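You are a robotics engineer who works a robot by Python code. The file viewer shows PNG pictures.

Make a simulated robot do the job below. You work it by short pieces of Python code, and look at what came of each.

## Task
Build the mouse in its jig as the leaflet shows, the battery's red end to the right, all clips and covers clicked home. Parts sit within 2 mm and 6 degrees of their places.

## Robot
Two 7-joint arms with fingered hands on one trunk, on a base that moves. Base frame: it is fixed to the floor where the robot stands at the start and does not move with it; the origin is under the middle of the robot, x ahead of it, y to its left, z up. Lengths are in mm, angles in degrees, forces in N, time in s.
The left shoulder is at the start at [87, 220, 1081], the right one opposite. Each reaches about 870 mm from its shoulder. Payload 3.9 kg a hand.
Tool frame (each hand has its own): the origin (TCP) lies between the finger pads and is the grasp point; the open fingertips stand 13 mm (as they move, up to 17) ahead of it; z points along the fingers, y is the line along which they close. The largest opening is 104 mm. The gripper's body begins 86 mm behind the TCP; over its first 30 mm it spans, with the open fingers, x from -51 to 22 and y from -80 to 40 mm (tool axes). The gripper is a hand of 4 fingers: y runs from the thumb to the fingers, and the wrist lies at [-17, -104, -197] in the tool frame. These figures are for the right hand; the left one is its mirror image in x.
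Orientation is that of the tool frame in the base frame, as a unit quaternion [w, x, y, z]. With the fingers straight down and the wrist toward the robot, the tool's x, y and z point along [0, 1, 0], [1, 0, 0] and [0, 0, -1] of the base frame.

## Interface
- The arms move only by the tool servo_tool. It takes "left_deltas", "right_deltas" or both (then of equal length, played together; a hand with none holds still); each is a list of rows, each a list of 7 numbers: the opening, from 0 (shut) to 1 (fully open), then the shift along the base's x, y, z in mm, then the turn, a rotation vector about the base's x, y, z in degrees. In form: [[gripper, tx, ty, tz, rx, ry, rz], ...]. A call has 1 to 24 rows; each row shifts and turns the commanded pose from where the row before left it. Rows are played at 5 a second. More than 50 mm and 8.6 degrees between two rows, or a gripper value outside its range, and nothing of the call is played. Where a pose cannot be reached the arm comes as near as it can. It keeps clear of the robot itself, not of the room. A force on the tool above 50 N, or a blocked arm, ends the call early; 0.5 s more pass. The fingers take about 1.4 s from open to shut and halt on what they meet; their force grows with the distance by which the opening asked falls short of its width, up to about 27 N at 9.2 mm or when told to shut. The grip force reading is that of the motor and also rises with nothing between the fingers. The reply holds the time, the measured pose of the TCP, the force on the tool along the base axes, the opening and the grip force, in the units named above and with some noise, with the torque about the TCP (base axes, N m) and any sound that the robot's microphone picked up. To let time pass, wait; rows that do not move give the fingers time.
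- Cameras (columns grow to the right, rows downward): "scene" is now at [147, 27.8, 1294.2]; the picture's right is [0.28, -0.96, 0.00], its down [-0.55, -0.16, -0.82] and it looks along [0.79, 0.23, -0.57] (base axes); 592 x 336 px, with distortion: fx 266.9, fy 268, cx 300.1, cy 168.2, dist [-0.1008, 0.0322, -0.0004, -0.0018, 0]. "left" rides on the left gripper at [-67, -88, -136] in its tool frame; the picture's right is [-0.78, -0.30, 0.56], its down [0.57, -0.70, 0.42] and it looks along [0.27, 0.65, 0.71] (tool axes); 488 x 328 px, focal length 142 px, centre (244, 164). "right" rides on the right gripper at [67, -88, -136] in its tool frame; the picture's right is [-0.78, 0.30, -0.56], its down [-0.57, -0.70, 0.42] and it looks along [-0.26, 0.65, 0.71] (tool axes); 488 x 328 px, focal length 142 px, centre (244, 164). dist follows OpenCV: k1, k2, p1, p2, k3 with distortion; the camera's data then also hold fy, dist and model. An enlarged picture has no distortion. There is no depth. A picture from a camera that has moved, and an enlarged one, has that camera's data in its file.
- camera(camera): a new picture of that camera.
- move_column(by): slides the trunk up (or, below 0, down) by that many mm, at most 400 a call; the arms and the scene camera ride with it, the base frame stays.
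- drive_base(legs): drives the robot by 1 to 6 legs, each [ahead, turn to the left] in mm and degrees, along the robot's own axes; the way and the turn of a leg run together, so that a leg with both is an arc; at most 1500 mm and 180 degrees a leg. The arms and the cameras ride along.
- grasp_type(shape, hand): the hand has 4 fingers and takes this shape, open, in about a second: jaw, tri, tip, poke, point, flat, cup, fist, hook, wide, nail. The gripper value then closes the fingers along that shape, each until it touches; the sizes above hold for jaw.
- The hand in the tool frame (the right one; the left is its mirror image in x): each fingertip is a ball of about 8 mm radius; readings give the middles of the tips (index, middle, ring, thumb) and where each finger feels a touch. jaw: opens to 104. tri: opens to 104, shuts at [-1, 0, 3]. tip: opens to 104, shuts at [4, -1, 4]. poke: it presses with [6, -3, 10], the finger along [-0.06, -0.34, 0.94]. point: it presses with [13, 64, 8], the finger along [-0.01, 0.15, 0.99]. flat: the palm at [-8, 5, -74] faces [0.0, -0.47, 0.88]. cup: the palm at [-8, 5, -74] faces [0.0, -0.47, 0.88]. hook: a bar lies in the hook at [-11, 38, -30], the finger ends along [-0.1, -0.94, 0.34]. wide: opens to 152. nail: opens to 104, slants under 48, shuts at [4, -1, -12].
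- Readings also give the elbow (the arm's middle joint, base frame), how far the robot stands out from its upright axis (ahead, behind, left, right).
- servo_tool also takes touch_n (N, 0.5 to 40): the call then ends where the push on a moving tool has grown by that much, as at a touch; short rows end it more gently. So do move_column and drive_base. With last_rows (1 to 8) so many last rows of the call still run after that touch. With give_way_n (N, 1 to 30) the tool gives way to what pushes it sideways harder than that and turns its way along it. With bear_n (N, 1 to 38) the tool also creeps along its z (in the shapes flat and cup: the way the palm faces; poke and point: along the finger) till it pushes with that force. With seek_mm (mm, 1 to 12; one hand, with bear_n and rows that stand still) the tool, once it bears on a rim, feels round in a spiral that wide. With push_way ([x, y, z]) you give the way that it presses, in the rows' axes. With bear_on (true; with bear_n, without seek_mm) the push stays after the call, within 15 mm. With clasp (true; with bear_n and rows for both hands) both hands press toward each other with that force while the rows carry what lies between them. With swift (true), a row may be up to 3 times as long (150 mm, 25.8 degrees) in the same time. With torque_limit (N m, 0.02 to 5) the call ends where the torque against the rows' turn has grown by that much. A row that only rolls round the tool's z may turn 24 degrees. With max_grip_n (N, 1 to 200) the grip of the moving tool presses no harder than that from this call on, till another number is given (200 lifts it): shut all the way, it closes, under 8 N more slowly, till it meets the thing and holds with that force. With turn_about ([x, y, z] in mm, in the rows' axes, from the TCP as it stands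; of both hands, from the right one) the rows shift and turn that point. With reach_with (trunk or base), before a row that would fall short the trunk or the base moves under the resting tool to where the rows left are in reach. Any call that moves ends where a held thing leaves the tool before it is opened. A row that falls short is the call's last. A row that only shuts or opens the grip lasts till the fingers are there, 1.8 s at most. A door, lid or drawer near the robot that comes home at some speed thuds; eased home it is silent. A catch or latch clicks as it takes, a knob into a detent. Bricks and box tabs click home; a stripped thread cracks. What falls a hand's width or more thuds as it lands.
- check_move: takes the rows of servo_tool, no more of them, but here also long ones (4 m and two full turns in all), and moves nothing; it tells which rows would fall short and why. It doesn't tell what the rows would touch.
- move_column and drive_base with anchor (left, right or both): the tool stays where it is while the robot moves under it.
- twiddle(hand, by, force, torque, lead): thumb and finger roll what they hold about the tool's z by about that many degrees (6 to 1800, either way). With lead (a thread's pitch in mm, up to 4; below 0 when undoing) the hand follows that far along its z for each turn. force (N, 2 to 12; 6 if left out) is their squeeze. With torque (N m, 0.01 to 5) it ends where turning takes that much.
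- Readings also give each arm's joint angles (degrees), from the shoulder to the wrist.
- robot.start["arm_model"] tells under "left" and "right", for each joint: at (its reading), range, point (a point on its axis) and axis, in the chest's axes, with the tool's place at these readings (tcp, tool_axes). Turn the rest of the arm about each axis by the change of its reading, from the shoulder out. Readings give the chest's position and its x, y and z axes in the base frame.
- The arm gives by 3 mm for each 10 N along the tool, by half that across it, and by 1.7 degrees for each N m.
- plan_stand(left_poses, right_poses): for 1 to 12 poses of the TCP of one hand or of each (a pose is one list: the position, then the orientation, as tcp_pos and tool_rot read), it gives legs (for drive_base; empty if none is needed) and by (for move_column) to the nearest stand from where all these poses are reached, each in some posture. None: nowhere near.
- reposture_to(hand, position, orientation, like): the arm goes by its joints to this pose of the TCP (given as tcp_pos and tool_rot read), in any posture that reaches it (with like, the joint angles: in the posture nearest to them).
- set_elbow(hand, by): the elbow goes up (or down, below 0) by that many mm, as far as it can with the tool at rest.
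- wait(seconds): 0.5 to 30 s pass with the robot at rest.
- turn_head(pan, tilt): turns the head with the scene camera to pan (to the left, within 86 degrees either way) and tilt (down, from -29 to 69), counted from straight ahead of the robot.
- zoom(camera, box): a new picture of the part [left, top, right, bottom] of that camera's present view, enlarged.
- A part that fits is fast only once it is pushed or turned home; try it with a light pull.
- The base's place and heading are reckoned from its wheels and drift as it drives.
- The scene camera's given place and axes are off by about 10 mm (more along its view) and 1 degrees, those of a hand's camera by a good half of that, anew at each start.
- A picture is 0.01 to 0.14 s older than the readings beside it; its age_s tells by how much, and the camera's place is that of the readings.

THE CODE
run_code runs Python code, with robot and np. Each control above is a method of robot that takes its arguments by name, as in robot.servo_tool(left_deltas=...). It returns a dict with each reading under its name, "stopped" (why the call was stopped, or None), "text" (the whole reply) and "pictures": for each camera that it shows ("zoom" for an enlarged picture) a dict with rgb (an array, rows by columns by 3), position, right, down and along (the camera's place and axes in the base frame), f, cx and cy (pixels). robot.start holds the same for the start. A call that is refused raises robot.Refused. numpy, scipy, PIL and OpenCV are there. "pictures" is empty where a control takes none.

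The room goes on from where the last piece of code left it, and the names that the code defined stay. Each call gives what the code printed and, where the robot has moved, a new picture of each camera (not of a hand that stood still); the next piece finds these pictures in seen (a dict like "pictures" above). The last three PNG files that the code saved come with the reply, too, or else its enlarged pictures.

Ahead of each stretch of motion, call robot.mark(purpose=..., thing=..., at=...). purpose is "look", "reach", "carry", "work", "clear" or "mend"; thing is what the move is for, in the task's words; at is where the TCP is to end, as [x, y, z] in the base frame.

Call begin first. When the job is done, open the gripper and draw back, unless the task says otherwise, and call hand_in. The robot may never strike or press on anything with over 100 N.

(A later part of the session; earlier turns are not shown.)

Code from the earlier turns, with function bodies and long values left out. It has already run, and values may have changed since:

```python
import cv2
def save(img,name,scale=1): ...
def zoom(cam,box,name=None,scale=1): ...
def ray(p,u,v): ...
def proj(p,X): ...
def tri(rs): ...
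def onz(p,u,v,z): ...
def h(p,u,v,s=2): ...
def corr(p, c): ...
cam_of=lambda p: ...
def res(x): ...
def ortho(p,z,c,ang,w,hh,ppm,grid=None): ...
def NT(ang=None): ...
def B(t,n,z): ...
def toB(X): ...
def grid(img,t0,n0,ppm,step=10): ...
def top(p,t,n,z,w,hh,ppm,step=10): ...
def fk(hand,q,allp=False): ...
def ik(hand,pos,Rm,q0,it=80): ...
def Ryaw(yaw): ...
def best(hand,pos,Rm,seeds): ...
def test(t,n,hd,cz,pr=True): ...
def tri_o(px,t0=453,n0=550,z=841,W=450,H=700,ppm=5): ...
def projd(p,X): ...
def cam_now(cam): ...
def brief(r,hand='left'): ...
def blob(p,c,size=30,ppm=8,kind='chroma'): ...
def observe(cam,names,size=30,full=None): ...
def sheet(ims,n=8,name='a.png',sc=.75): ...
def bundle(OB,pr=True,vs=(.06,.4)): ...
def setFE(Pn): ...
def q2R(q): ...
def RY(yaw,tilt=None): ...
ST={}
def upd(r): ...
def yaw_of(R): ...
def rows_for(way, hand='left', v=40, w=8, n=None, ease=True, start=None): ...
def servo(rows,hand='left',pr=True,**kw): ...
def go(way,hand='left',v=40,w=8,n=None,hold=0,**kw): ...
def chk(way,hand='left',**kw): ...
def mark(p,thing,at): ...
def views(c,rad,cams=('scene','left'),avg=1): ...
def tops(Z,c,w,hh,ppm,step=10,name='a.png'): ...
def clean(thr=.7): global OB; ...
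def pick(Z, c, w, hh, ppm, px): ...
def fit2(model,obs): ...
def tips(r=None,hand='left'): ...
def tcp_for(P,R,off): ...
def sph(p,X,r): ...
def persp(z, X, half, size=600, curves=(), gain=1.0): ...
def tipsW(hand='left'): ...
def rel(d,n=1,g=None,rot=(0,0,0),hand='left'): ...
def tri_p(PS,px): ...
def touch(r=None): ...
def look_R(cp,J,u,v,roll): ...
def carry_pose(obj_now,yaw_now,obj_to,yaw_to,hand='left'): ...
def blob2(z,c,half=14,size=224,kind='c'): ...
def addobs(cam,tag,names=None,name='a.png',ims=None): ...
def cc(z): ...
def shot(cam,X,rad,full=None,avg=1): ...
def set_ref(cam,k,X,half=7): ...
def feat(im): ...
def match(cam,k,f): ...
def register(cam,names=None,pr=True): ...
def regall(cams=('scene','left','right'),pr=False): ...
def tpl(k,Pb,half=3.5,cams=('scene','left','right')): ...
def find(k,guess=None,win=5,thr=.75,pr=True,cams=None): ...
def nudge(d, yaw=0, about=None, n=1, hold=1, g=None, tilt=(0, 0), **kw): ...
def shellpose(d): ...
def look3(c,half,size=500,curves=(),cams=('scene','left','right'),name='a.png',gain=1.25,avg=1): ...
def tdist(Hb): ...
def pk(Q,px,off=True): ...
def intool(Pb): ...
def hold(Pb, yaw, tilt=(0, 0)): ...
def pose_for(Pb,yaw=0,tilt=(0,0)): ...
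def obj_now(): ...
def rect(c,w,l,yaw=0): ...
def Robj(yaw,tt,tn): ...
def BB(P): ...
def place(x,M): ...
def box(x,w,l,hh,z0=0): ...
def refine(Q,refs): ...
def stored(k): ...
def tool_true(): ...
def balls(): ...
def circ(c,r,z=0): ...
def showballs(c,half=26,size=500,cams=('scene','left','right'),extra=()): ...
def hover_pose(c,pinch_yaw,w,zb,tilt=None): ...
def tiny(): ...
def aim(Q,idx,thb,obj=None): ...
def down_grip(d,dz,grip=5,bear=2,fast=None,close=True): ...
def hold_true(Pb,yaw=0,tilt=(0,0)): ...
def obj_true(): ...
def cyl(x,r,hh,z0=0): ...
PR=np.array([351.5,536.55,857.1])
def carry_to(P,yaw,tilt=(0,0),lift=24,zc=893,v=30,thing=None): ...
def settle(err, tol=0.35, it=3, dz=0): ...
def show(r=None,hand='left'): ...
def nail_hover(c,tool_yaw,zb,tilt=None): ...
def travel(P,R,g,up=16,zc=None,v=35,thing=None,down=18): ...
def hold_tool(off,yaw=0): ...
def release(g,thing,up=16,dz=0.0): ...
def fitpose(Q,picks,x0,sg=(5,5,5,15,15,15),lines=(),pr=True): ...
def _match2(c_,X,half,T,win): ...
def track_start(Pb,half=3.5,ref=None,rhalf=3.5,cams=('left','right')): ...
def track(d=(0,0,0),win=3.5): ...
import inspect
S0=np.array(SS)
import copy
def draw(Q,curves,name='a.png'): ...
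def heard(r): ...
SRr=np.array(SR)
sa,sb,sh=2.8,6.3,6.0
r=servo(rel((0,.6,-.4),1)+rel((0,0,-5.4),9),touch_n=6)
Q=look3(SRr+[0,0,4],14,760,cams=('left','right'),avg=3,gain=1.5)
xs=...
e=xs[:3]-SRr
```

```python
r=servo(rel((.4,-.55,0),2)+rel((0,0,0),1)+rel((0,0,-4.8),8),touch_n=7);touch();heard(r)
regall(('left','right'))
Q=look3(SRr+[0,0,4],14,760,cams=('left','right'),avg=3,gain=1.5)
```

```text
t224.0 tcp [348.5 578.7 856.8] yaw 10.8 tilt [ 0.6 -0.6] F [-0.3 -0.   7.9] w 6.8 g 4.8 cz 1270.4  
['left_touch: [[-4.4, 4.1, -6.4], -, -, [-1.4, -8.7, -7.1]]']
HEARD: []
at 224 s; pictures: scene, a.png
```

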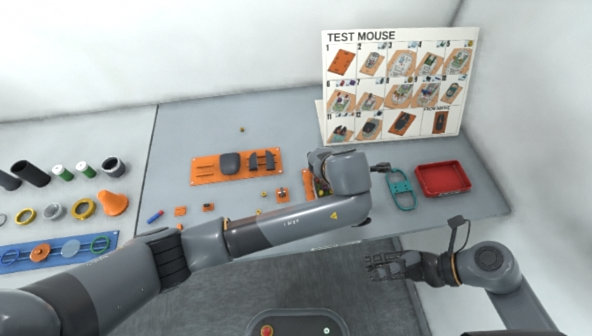

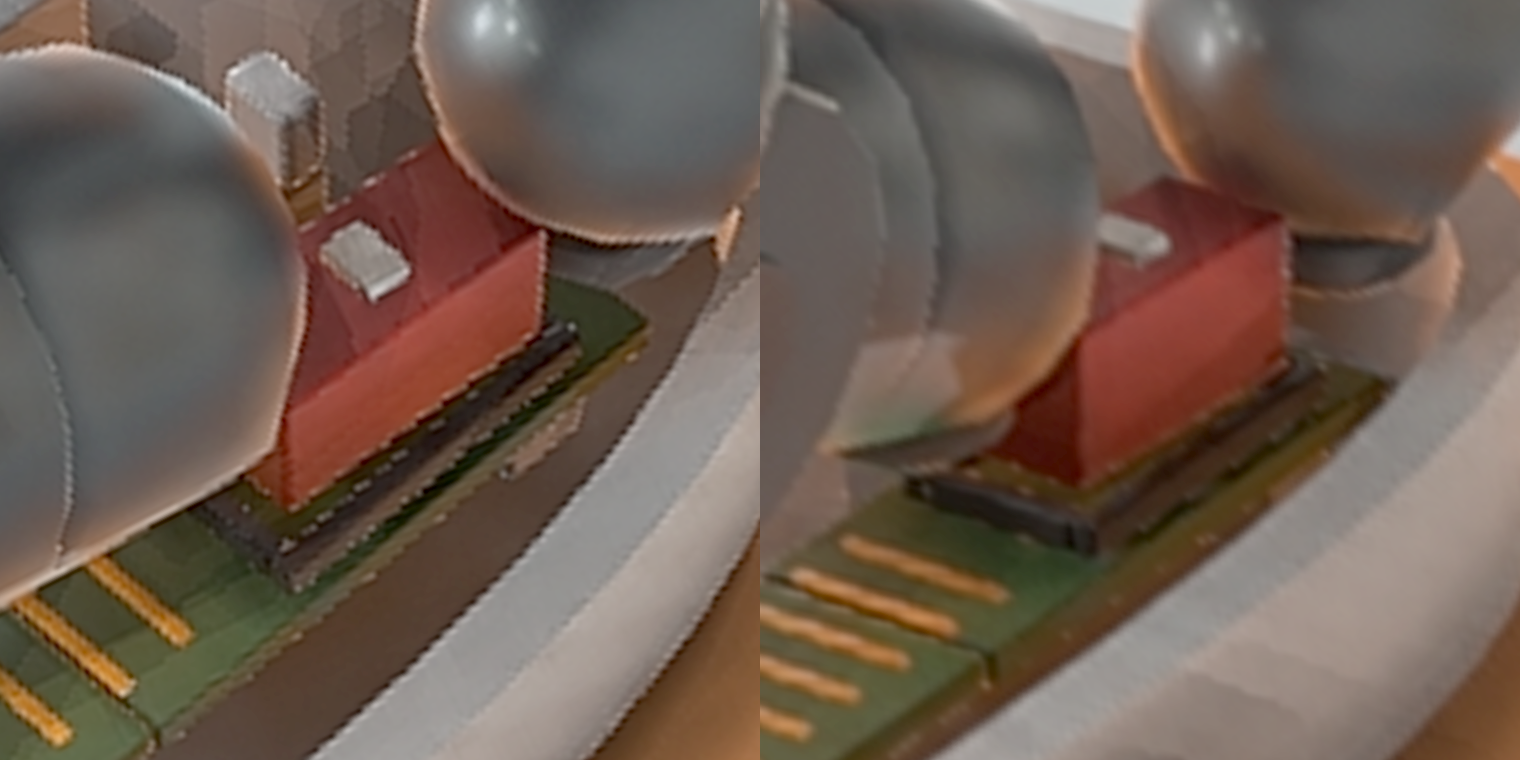

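```python
refine(Q,[(SRr+[-4.2,-7.5,1.35],[None,(904,470)]),(SRr+[4.2,-7.5,1.35],[(286,570),(1092,530)]),(SRr+[4.2,7.5,1.35],[(582,334),(1325,372)])])
xs=fitpose(Q,[((sa,-sb,sh),[(290,407),(1081,337)]),((sa,sb,sh),[(545,230),(1289,217)]),((-sa,sb,sh),[(440,137),(1167,175)]),((sa,-sb,0),[(290,514),(1083,490)]),((sa,sb,0),[(541,335),(1285,365)])],list(SRr+[0,0,3])+[0,0,0])
e=xs[:3]-SRr;print(e)
draw(Q,box(xs,2*sa,2*sb,sh)+[(rect(SRr+[0,0,1.35],8.4,15),(255,255,0)),(rect(SRr+[0,0,1.35],6.4,13),(255,0,0))])
```

```text
view 0 [[-0.78, -1.26], [-0.76, -1.7]]
view 1 [[-0.79, -0.67], [-0.62, -0.87], [-0.92, -1.02]]
pose [353.22 574.48 859.27  -0.37  -1.06  -0.57] sd [0.11 0.12 0.13 0.42 0.52 0.87] maxres 0.19
[ 0.32191154 -0.02094955  2.16733595]
at 224 s; pictures: a.png
```

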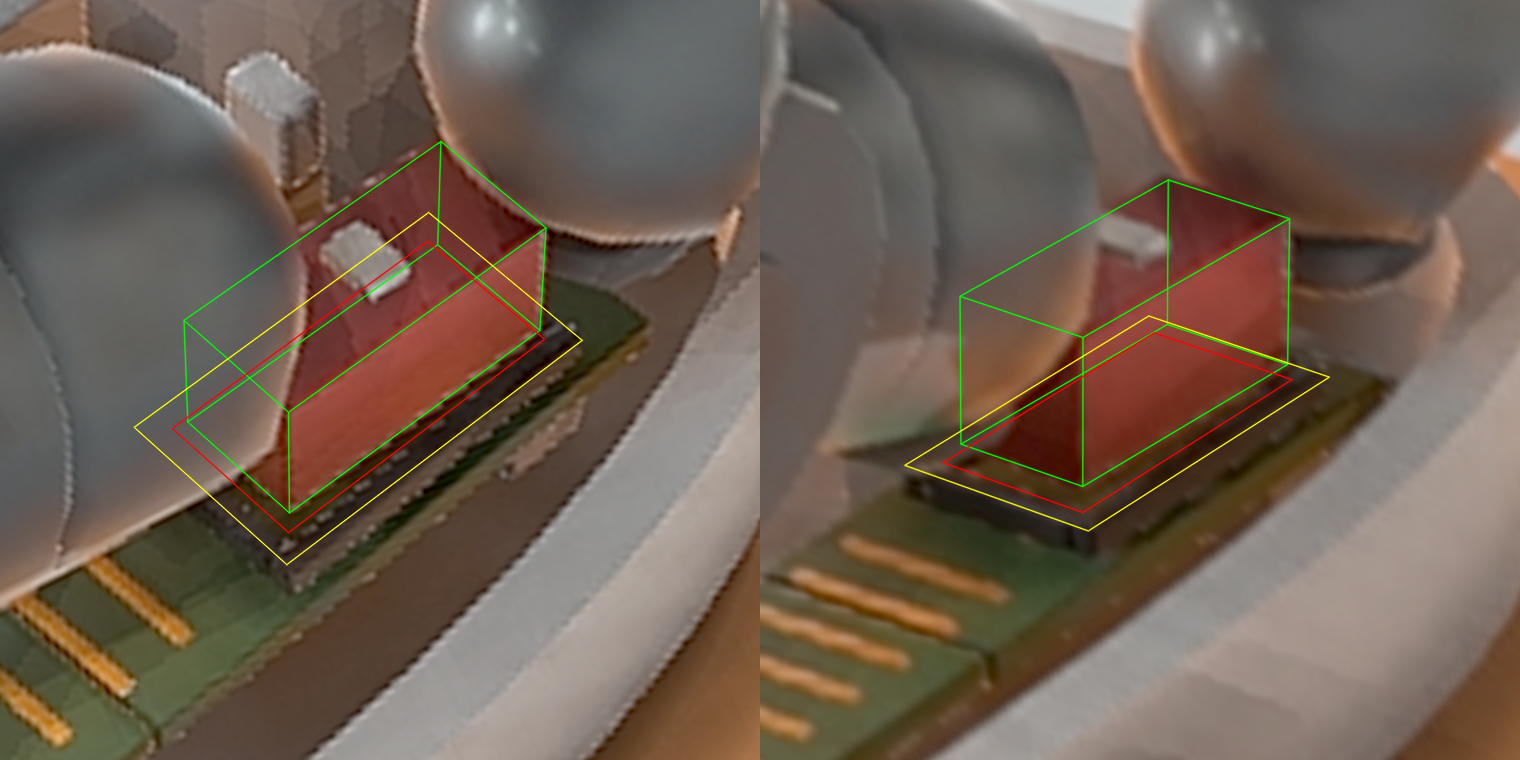

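```python
for zz in (1.4,1.6):
  for vs in ((0,1),(1,),(0,)):
    f=lambda L:[p if i in vs else None for i,p in enumerate(L)]
    xs=fitpose(Q,[((sa,-sb,sh),f([(290,407),(1081,337)])),((sa,sb,sh),f([(545,230),(1289,217)])),((-sa,sb,sh),f([(440,137),(1167,175)])),((sa,-sb,0),f([(290,514),(1083,490)])),((sa,sb,0),f([(541,335),(1285,365)]))],list(SRr+[0,0,zz])+[0,0,0],sg=(5,5,.001,5,2,2),pr=False)
    print(zz,vs,(xs[:3]-SRr).round(2),xs[3:].round(1))
Q3=look3(SRr+[2.5,5,2],5,700,cams=('left','right'),avg=4,gain=1.8,name='a.png')
Q3=look3(SRr+[1.5,-6,2],5,700,cams=('left','right'),avg=4,gain=1.8,name='b.png')
```

```text
1.4 (0, 1) [-0.12  0.57  1.4 ] [-0.5 -0.8 -1.3]
1.4 (1,) [-0.64  1.23  1.4 ] [-0.4 -0.4  0. ]
1.4 (0,) [-0.02  0.36  1.4 ] [-0.5 -1.6 -1.2]
1.6 (0, 1) [-0.01  0.43  1.6 ] [-0.5 -0.8 -1.2]
1.6 (1,) [-0.41  0.91  1.6 ] [-0.4 -0.4  0. ]
1.6 (0,) [0.08 0.25 1.6 ] [-0.4 -1.6 -1.2]
at 224 s; pictures: a.png, b.png
```

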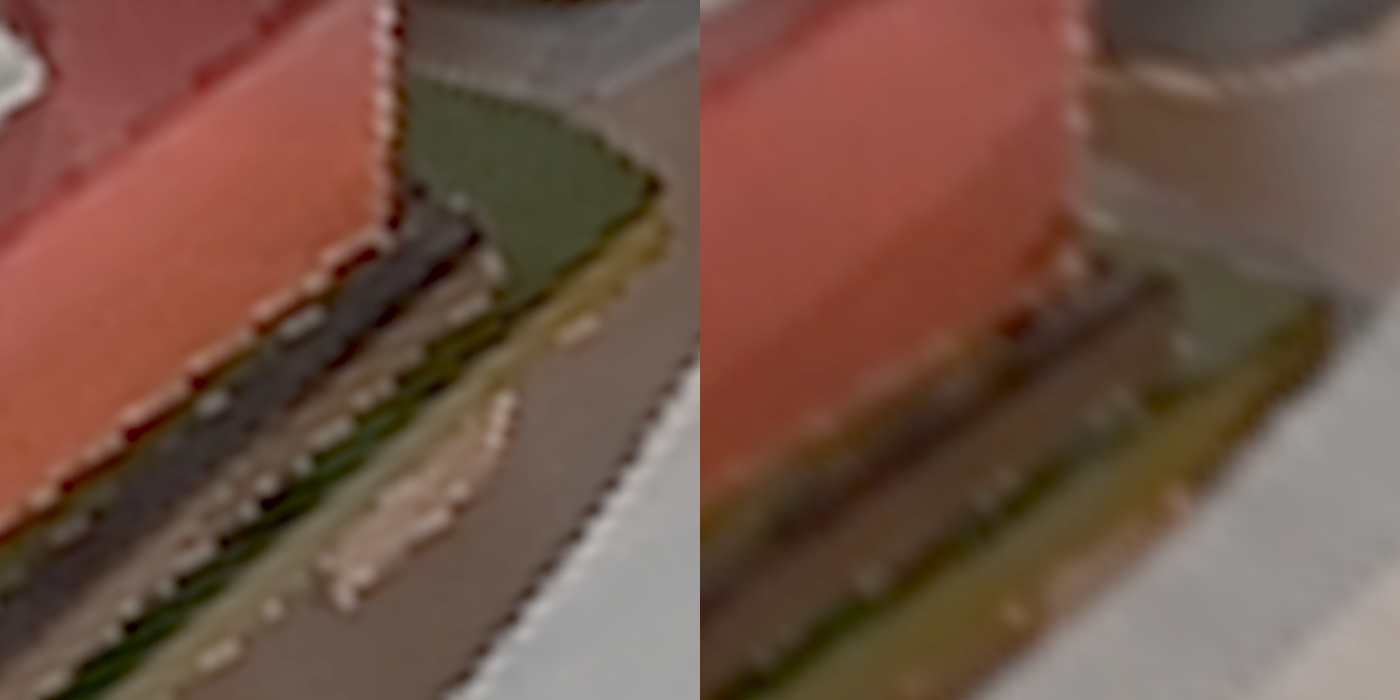

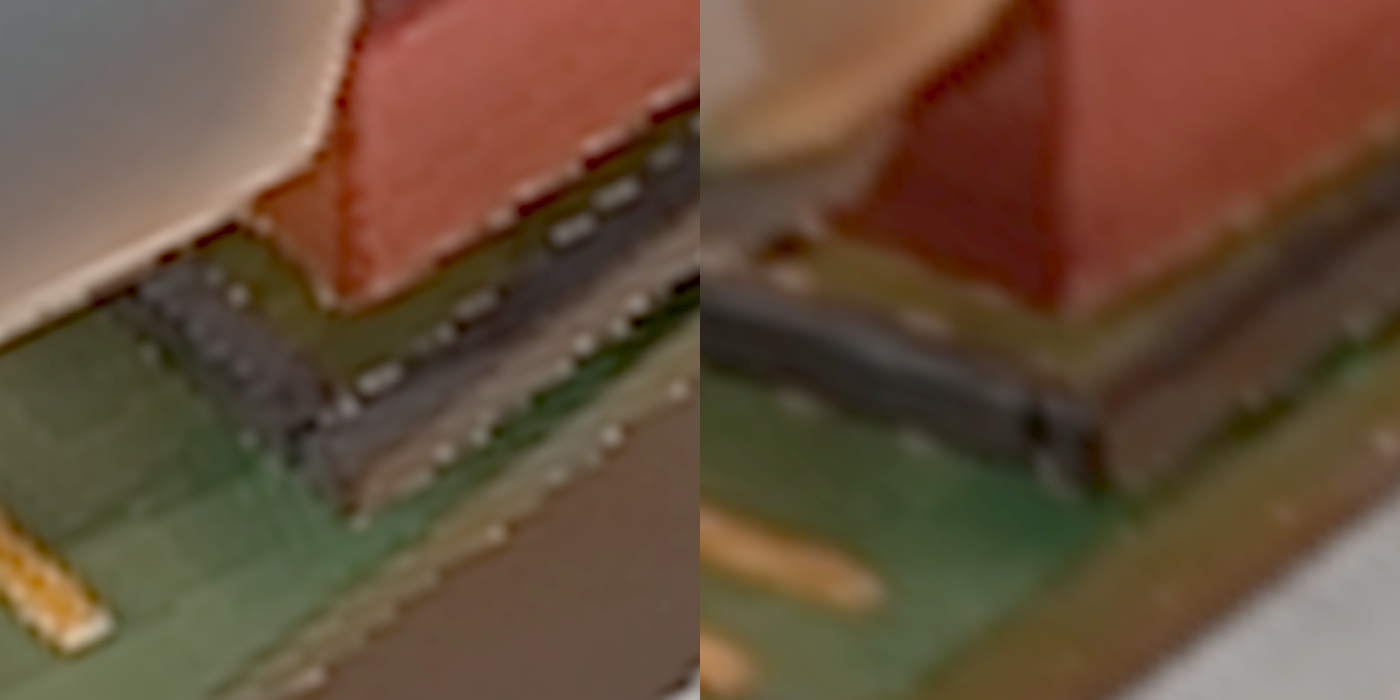

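```python
mark('work','red switch',ST['left'][0]+B(0,-.8,0))
r=servo(rel((0,0,3.2),1),pr=False)
r=nudge((-.1,-.7,0),yaw=2.4,about=obj_now(),n=1);touch()
regall(('left','right'))
Q=look3(SRr+[0,0,4],14,760,cams=('left','right'),avg=3,gain=1.5)
```

```text
t225.3 tcp [347.2 577.  858.2] yaw 13.5 tilt [ 0.3 -0.7] F [1.4 0.1 2.4] w 6.4 g 4.7 cz 1270.0  
   asked [-0.21 -0.9   0.  ] read [-0.98 -1.66  0.9 ]
['left_touch: [[-4.8, 4.0, -6.7], -, -, [-1.9, -8.6, -6.6]]']
at 225 s; pictures: scene, a.png
```

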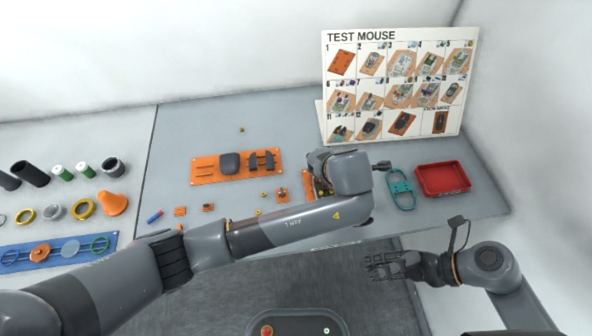

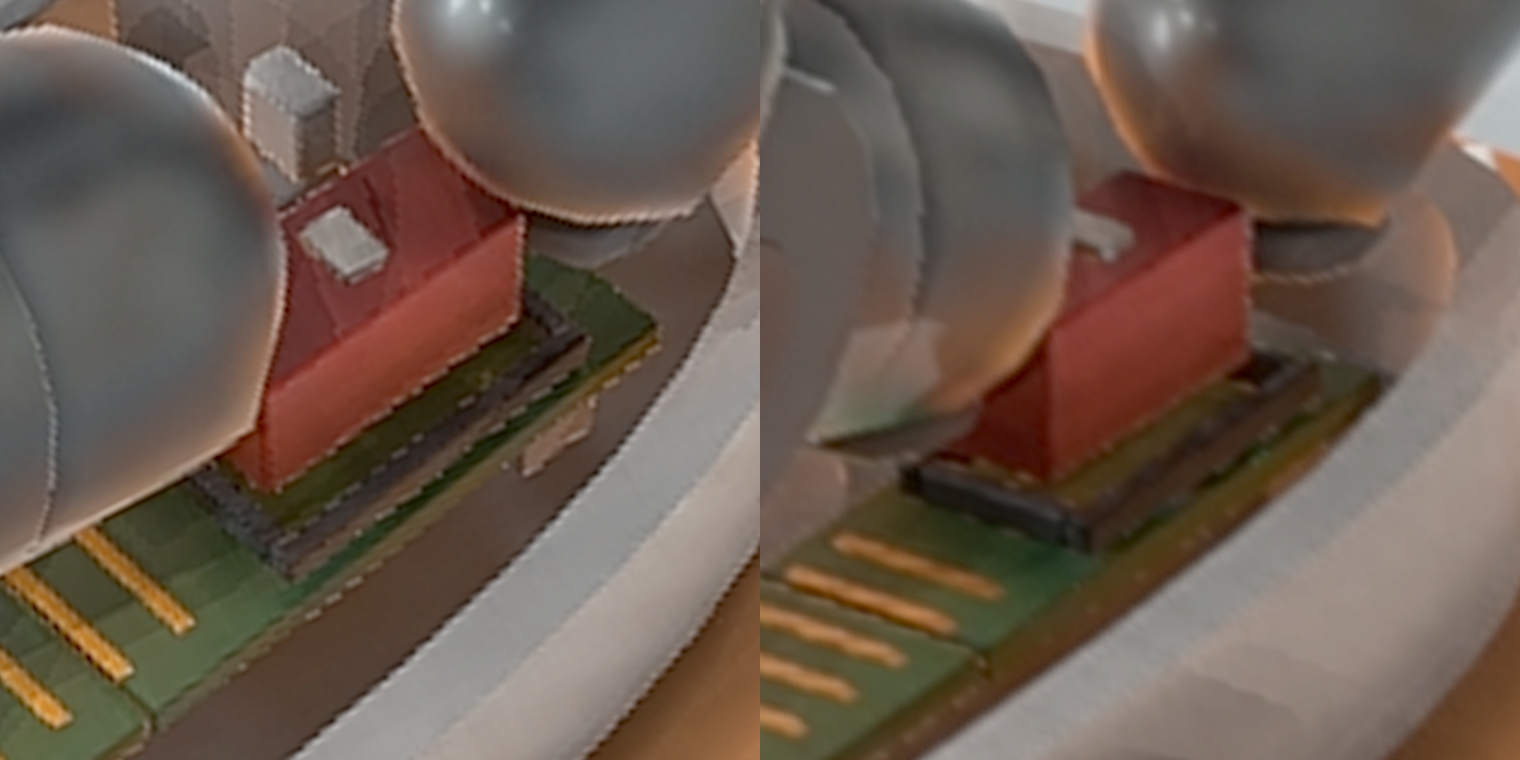

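```python
def sockref(Q,NL,NR,FR,yaw=1.6):
    R_=Robj(yaw,0,0)
    refine(Q,[(SRr+R_@[-4.2,-7.5,1.35],NL),(SRr+R_@[4.2,-7.5,1.35],NR),(SRr+R_@[4.2,7.5,1.35],FR)])
sockref(Q,[None,(899,467)],[(288,561),(1089,527)],[(590,337),(1320,368)])
pk_=[((sa,-sb,sh),[(266,387),(1048,329)]),((sa,sb,sh),[(524,216),(1252,208)]),((-sa,sb,sh),[(422,126),(1130,167)]),((sa,-sb,0),[(270,494),(1051,482)]),((sa,sb,0),[(521,319),(1250,357)]),((-sa,-sb,0),[None,(938,449)])]
for zz,s_ in ((1.5,5),(1.5,.001)):
    xs=fitpose(Q,pk_,list(SRr+[0,0,zz])+[0,0,0],sg=(5,5,s_,15,5,5));print(xs[:3]-SRr)
draw(Q,box(xs,2*sa,2*sb,sh)+[(rect(SRr+[0,0,1.35],8.4,15,1.6),(255,255,0)),(rect(SRr+[0,0,1.35],6.4,13,1.6),(255,0,0))])
```

```text
view 0 [[-0.62, -1.59], [-0.48, -1.64]]
view 1 [[-1.06, -0.87], [-0.95, -0.98], [-1.01, -1.09]]
pose [352.18 574.28 859.07   0.85  -0.92  -2.31] sd [0.11 0.11 0.12 0.43 0.51 0.86] maxres 0.34
[-0.71703143 -0.22233366  1.96596792]
pose [351.9  574.62 858.6    0.75  -1.1   -2.89] sd [0.08 0.07 0.   0.44 0.57 0.83] maxres 0.59
[-0.99579923  0.12153708  1.50003037]
at 225 s; pictures: a.png
```

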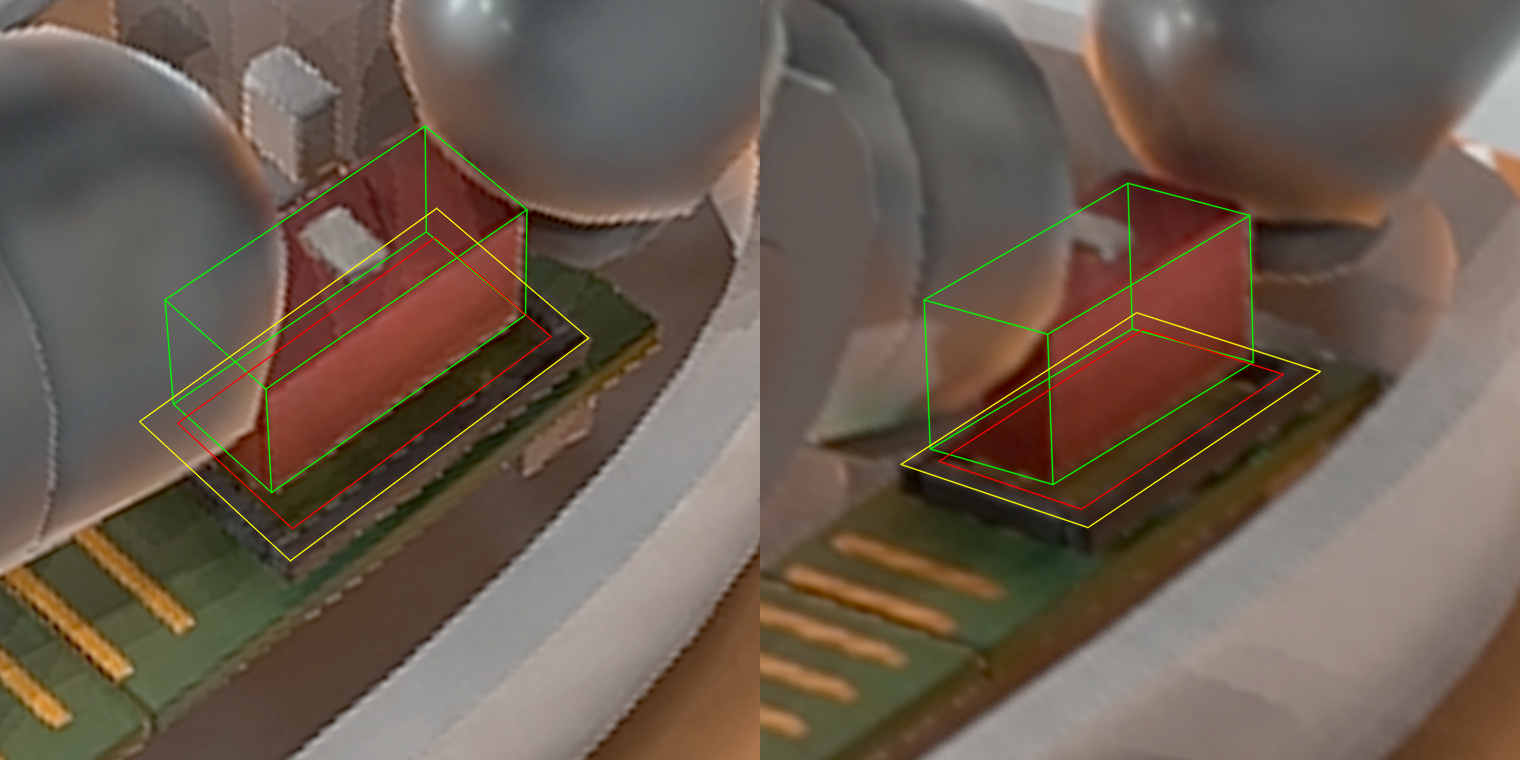

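```python
Q2=look3(np.array([347,550,868]),24,760,cams=('left','right'),avg=3,gain=1.5,name='b.png')
print(toB(np.array(ST['r']['left_moment'])),toB(np.array(ST['r']['left_force'])))
for i,q in enumerate(Q2):
    print(i,[(proj(q,B(*P))+[i*760,0]).round().tolist() for P in [S0+[6.9,-5.8,6.6],S0+[-6.9,-5.8,6.6],np.array(PR)+[0,0,7]]])
```

```text
[-0.00502814 -0.02178802  0.        ] [1.40784398 0.13407215 2.4       ]
0 [[266.0, 434.0], [179.0, 283.0], [219.0, 548.0]]
1 [[1039.0, 469.0], [881.0, 402.0], [1050.0, 535.0]]
at 225 s; pictures: b.png
```

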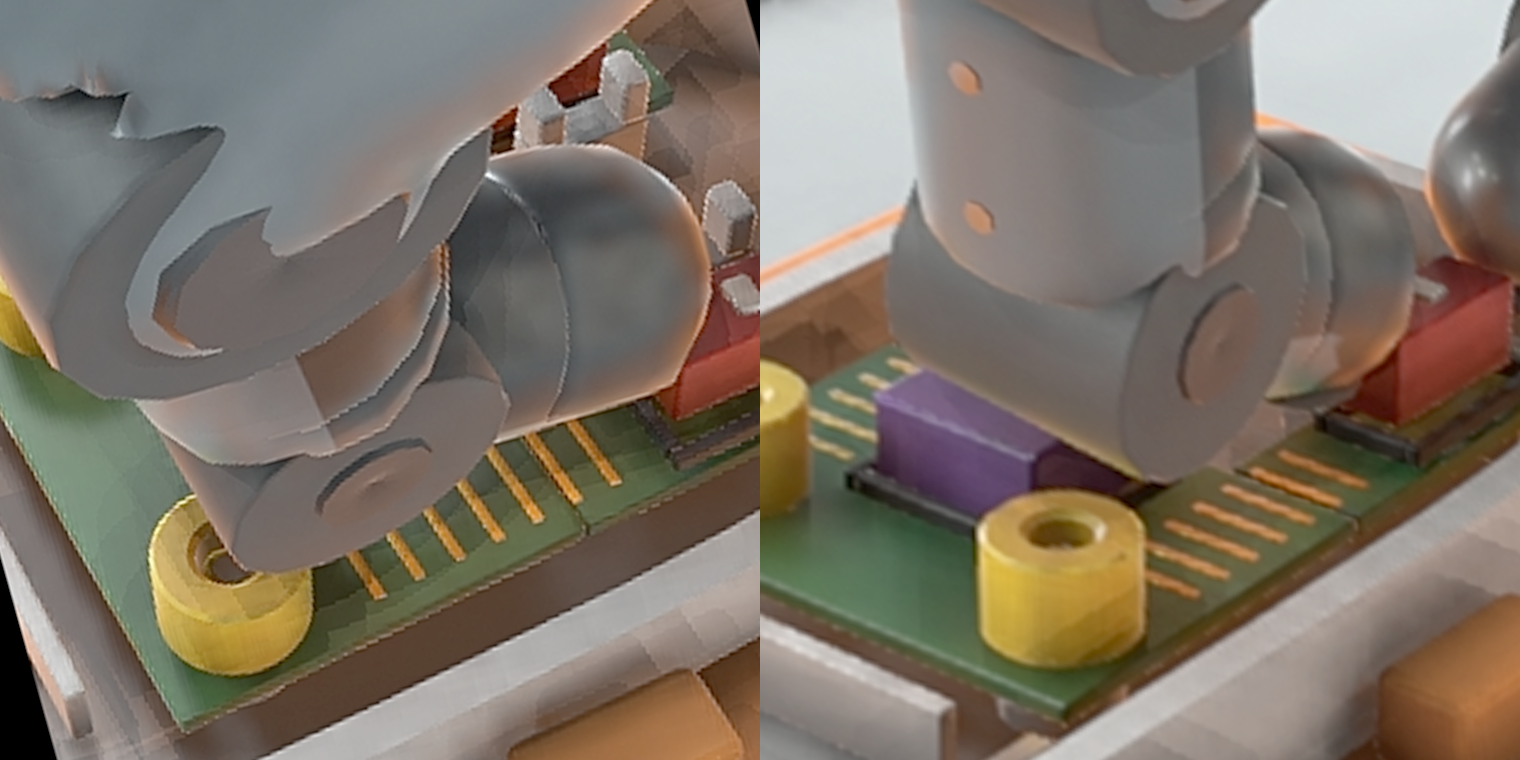

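```python
refine(Q2,[(np.array(PR)+[0,0,7],[(230,556),(1062,528)])])
print(pk(Q2,[(377,481),(1222,345)]))
print(pk(Q2,[(677,420),(1397,424)]),pk(Q2,[(680,453),(1417,447)]))
```

```text
view 0 [[0.7, 0.5]]
view 1 [[0.71, -0.46]]
(array([357.91, 543.74, 876.1 ]), 0.15)
(array([351.81, 569.13, 858.35]), 0.05) (array([354.08, 568.22, 857.84]), 0.18)
at 225 s; pictures: none, as the robot has not moved
```

```python
r=servo(rel((.8,0,0),2)+rel((0,0,0),1));touch()
r=servo(rel((0,0,0),6),bear_n=9,seek_mm=1.5);touch();heard(r);print(r['stopped']);print([l for l in r['text'].split('\n') if not l.startswith(('right','left'))])
regall(('left','right'))
Q=look3(SRr+[0,0,4],14,760,cams=('left','right'),avg=3,gain=1.5)
```

```text
t226.0 tcp [347.3 577.1 858.2] yaw 13.5 tilt [ 0.3 -0.7] F [1.3 0.3 1.9] w 6.4 g 5.3 cz 1270.0  
['left_touch: [[-5.1, 4.2, -6.2], -, -, [-1.8, -8.4, -5.9]]']
t230.0 tcp [348.9 576.1 855.1] yaw 13.4 tilt [ 0.2 -0.4] F [-0.4  0.5  3.3] w 7.1 g 5.1 cz 1269.9 STOP stopped in row 6 (left hand): it sank and bears again, or is held from two  ['the left tool went since the first touch: [1.1, -1.4, -1.7]', 'heard: snap']
['left_mean force: [0.03, -0.42, 4.79]', 'left_touch: [[-5.3, 2.5, -6.1], -, -, [-3.1, -9.4, -5.2]]']
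HEARD: ['heard: snap']
stopped in row 6 (left hand): it sank and bears again, or is held from two sides; the commanded pose is now the measured one
['t: 230.0', 'the left tool went since the first touch: [1.1, -1.4, -1.7]', 'trunk travel left (down, up): [-723.0, 217.0]', 'robot x, y, heading: [206.4, -85.7, 31.5]', 'stands out: [544.0, 243.0, 290.0, 447.0]', 'chest position: [206.1, -82.6, 1269.9]', 'chest axes: [[0.8553, 0.5182, 0.0002], [-0.5182, 0.8553, 0.0001], [-0.0001, -0.0002, 1.0]]', 'head pan, tilt: [-0.1, 57.1]', 'heard: snap', 'stopped in row 6 (left hand): it sank and bears again, or is held from two sides; the commanded pose is now the measured one']
at 230 s; pictures: scene, a.png
```

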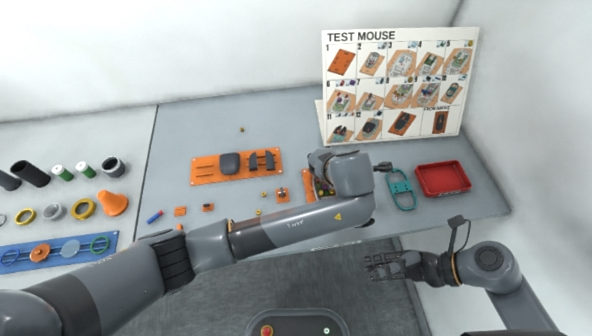

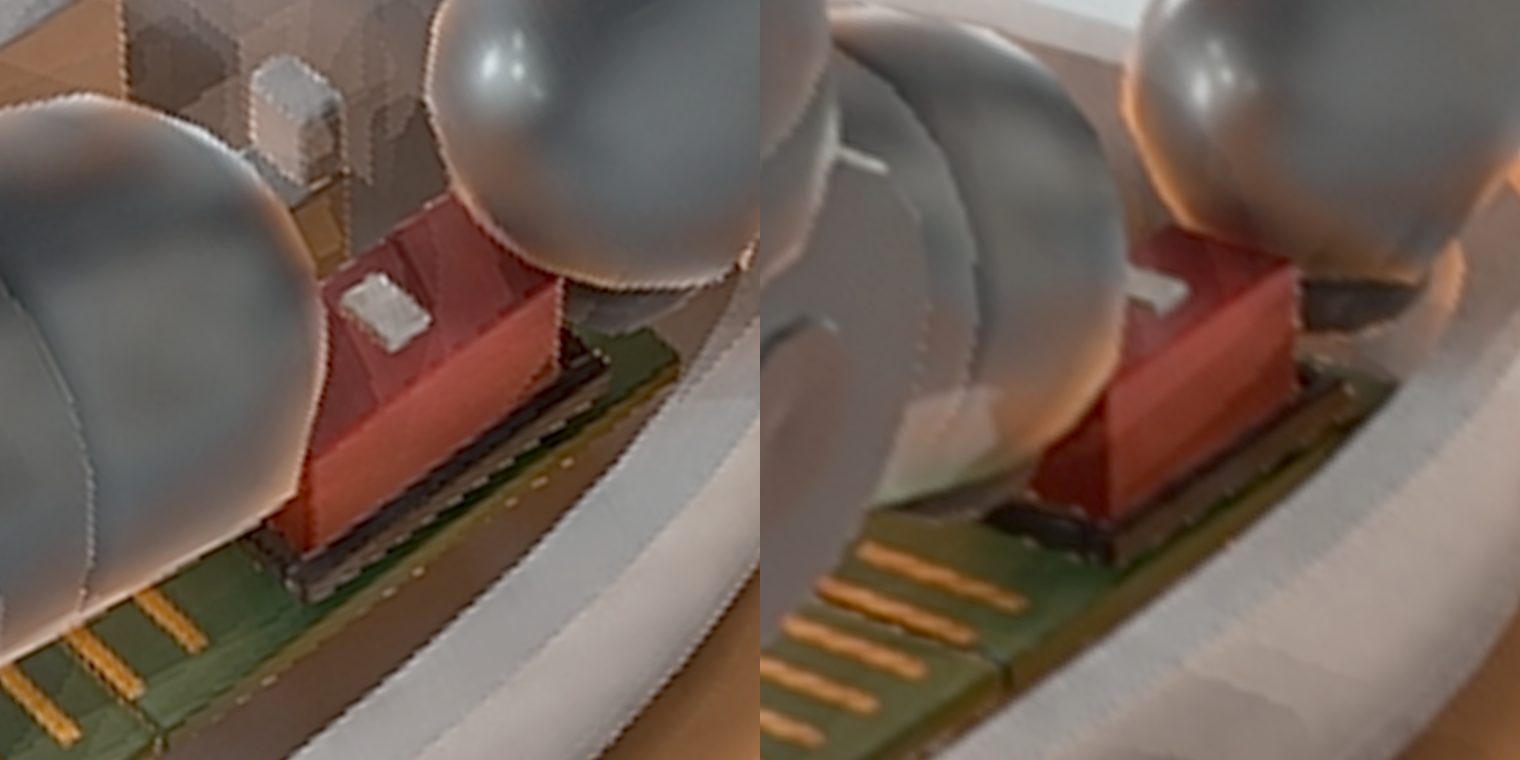

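```python
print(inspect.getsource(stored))
Z=stored('wheel');print(type(Z),len(Z))
Wc=np.array([228,552,858.])
ims=[persp(z,B(*Wc),32,520,gain=1.4) for z in (Z if isinstance(Z,list) else Z.values())]
QW=ims+[persp(shot(c_,B(*Wc),36,avg=2),B(*Wc),32,520,gain=1.4) for c_ in('right','left')]
print([toB(q['position']).round() for q in QW])
save(np.hstack([q['rgb'] for q in QW]),'a.png')
z=robot.zoom(camera='scene',box=[322,80,430,150]);save(z['pictures']['zoom']['rgb'],'b.png')
```

```text
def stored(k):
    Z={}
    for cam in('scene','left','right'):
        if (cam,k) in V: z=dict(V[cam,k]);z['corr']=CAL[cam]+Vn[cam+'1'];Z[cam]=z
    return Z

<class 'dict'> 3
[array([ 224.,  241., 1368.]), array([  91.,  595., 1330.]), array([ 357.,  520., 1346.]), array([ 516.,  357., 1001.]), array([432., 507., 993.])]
at 230 s; pictures: b.png
```

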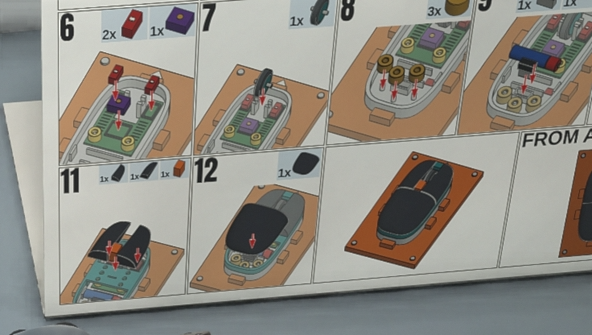

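```python
sheet([q['rgb'] for q in QW],3,'a.png',sc=1)
```

```text
at 230 s; pictures: a.png
```

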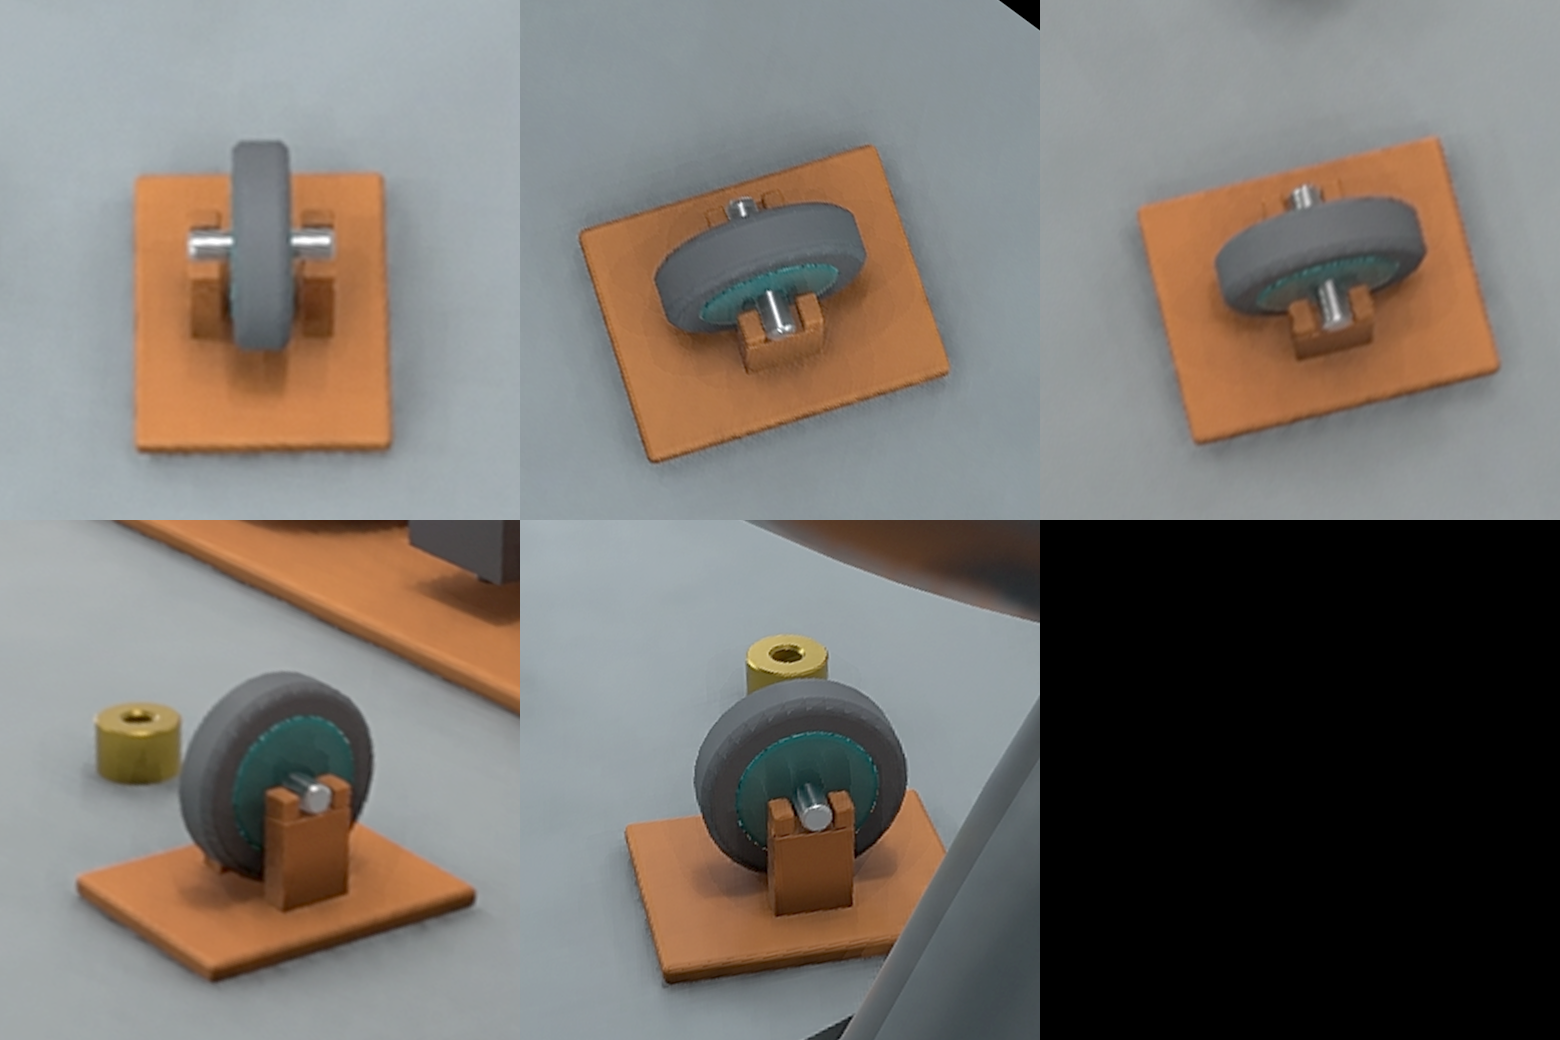

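```python
def pkl(Q,px):
    X,e=tri([ray(q,*p) for q,p in zip(Q,px) if p is not None]);return toB(X).round(2),round(max(e),2)
print(pkl(QW,[(335,244),None,(295,323),(316,277),(298,297)]))
print(pkl(QW,[(188,246),(261,331),(262,188),None,None]))
def wheelc(x,R_=13,hw=3.5,ra=1.8,ha=9):
    a_=np.linspace(0,2*np.pi,60);o=[]
    for t_,r_ in((-hw,R_),(hw,R_),(-ha,ra),(ha,ra)): o.append(place(x,np.c_[np.full(60,t_),r_*np.cos(a_),r_*np.sin(a_)]))
    return o
xw=np.array([228.1,552,859.5,0,0,0])
A,_=pkl(QW,[(335,244),None,(295,323),(316,277),(298,297)]);A2,_=pkl(QW,[(188,246),(261,331),(262,188),None,None])
xw[:3]=(A+A2)/2;print(xw)
ims=[]
for q in QW:
    im=q['rgb'].copy()
    for cv_ in wheelc(xw): cv2.polylines(im,[(proj(q,cv_)*16).round().astype(np.int32)],False,(0,255,0),1,cv2.LINE_AA,4)
    ims.append(im)
sheet(ims,3,'a.png',sc=1)
```

```text
(array([237.06, 554.28, 858.21]), 0.38)
(array([219.18, 554.47, 857.75]), 0.21)
[228.12  554.375 857.98    0.      0.      0.   ]
at 230 s; pictures: a.png
```

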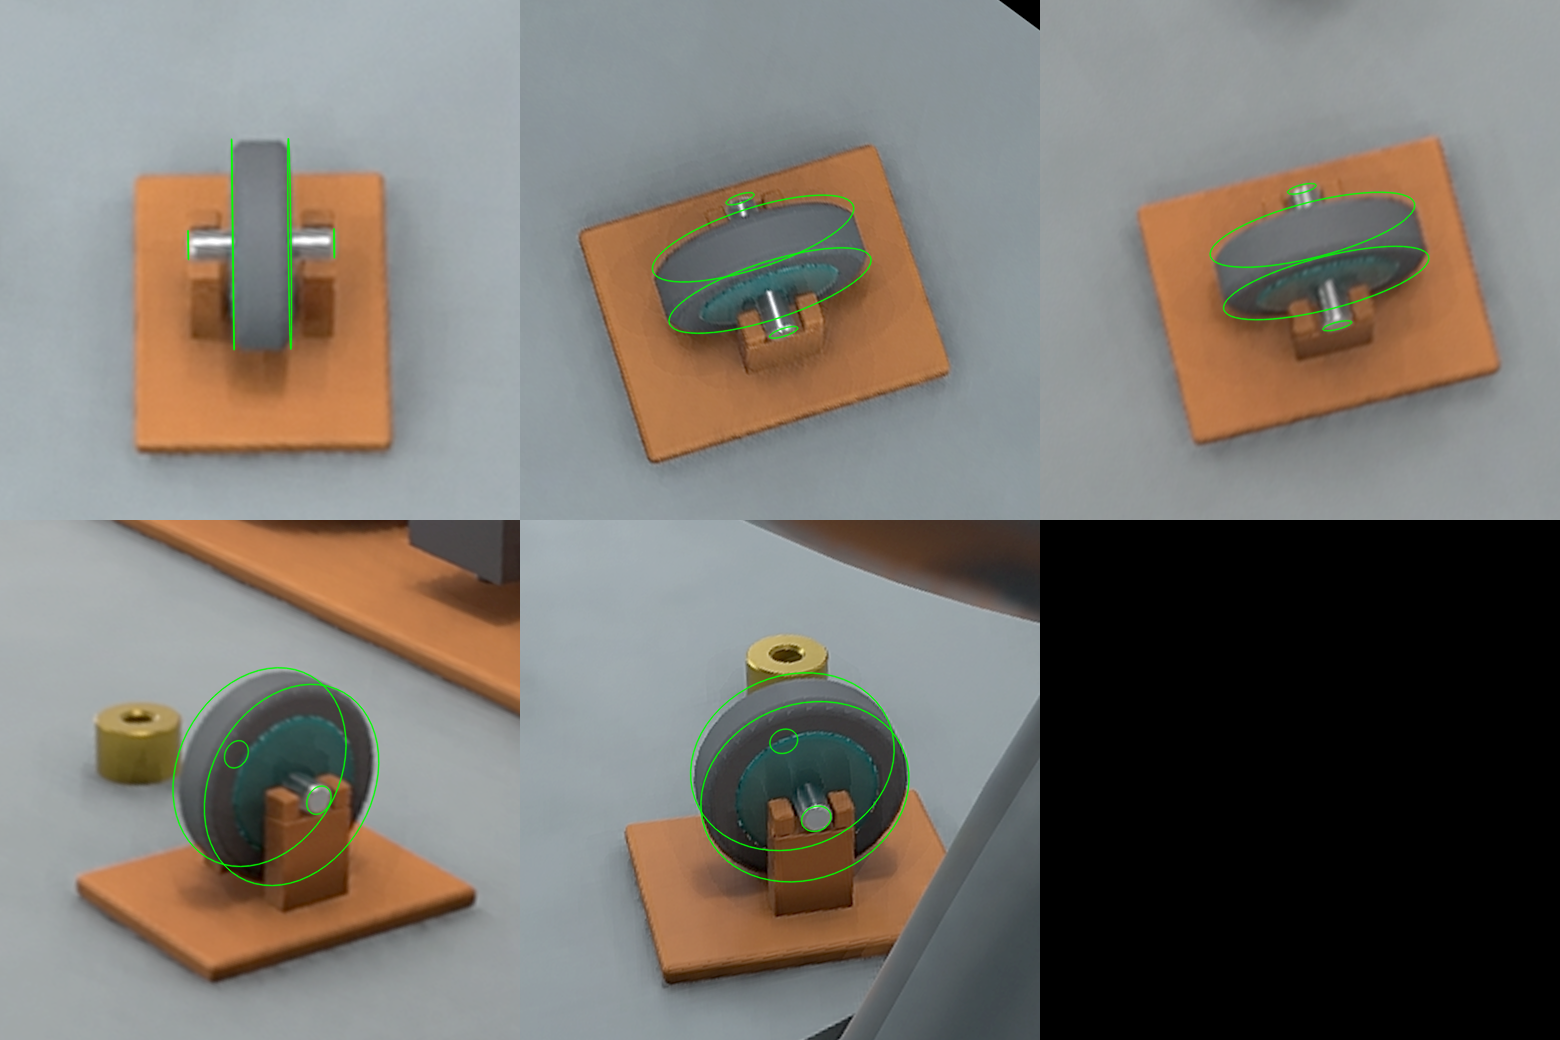

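```python
r=release(.16,'red switch',dz=1.0)
P,R=nail_hover(xw[:3],-72,858+12.3+15)
p0,R0=ST['left']
chk([(p0+[0,0,30],R0,None),(P+[0,0,30],R,None),(P,R,None)])
r=travel(P,R,.16,thing='wheel',zc=902);tips();touch()
register('scene');register('right');register('left',['w1','w2','tFR','tNR','jNL','jFL','jNR'])
Q=look3(xw[:3]+[0,0,14],28,520,avg=2)
```

```text
t231.3 tcp [348.9 576.  855. ] yaw 13.4 tilt [ 0.2 -0.4] F [ 0.4 -0.8  0.5] w 17.3 g 0.1 cz 1270.0  
20 every row is in reach
left fingertips at the last pose, as now bent (base frame): [[585.0, 165.0, 885.0], [582.0, 190.0, 928.0], [589.0, 207.0, 936.0], [562.0, 189.0, 887.0]]
t235.0 tcp [231.2 562.1 874.7] yaw -71.9 tilt [0.3 0.2] F [0.5 0.3 0.1] w 17.7 g 0.0 cz 1270.2  
tool idx [ -9.2  15.  -12.4] thb [  0.4 -17.  -13.6] | idx [248.2 558.  887.2] thb [214.8 557.2 888.2] mid [231.51 557.6  887.69] pinch yaw -88.6
[]
scene ['jNL', 'jNR'] max res 0.02 d [-0.   -0.   -0.   -0.04  0.03 -0.07]
right ['jNL', 'jNR', 'jFR'] max res 0.01 d [-0.01 -0.    0.01  0.01  0.06 -0.15]
left ['w1', 'w2', 'jNL', 'jNR'] max res 0.18 d [-0.01  0.01  0.18 -0.23 -0.72  0.14]
at 235 s; pictures: scene, left, a.png
```

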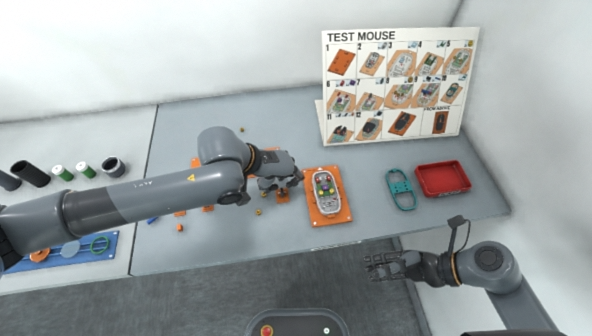

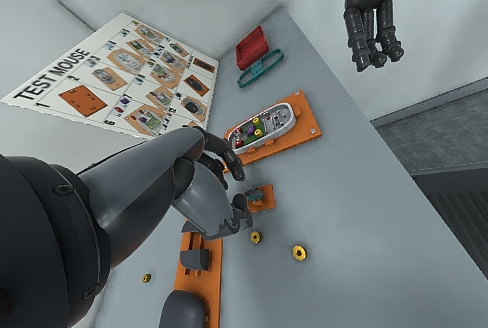

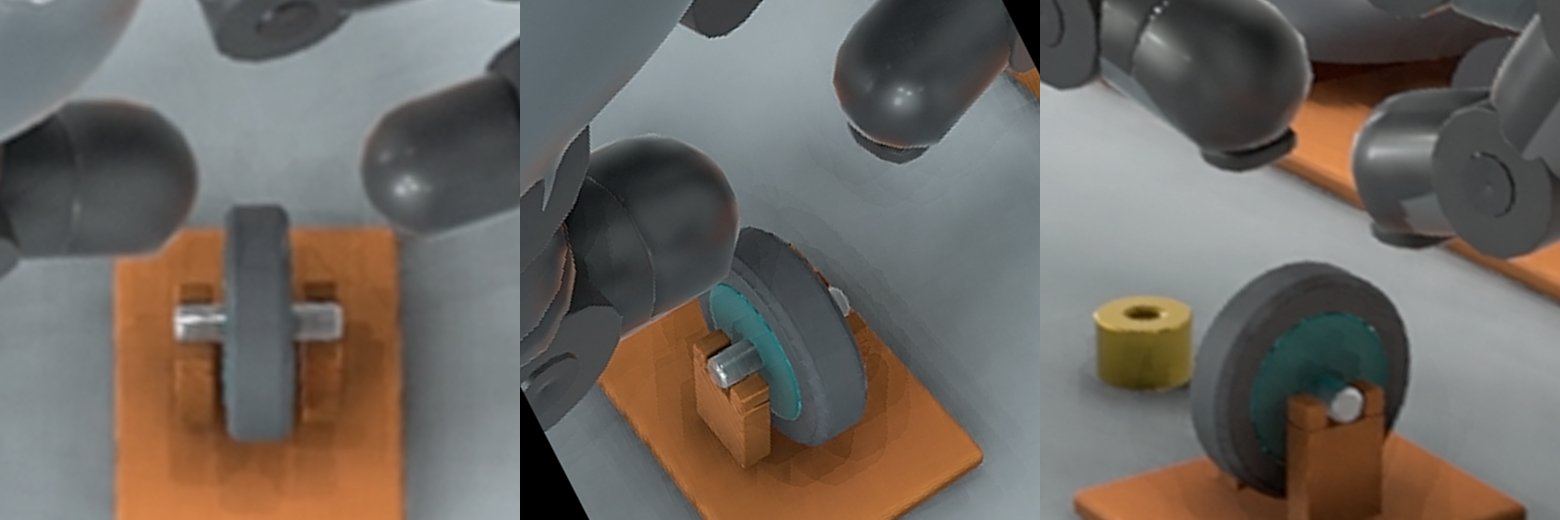

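```python
m=aim(Q,[(427,171),(899,82),(1418,163)],[(123,176),(660,214),(1237,75)])
xw2=fitpose(Q,[((-9,0,0),[(175,323),(719,373),None]),((9,0,0),[(342,321),None,(1349,405)])],xw,sg=(5,5,5,5,.1,1))
print(xw2[:3]+[0,0,12.3]-m)
Q2=look3(np.array([337.7,574.5,864]),17,520,avg=3,name='b.png')
```

```text
idx [245.58 556.87 887.11] 0.34 thb [214.1  555.38 889.03] 0.4 mid [229.84 556.12 888.07] yaw -87.3 gap 16.9 | vs reading [-1.7 -1.5  0.4] true tool [ -9.3  11.5 -12. ] [ -1.  -18.9 -14. ]
pose [228.13 554.1  858.31   1.37  -0.     0.96] sd [0.09 0.13 0.17 0.77 0.1  0.95] maxres 0.33
[ -1.71481942  -2.02077572 -17.46198673]
at 235 s; pictures: b.png
```

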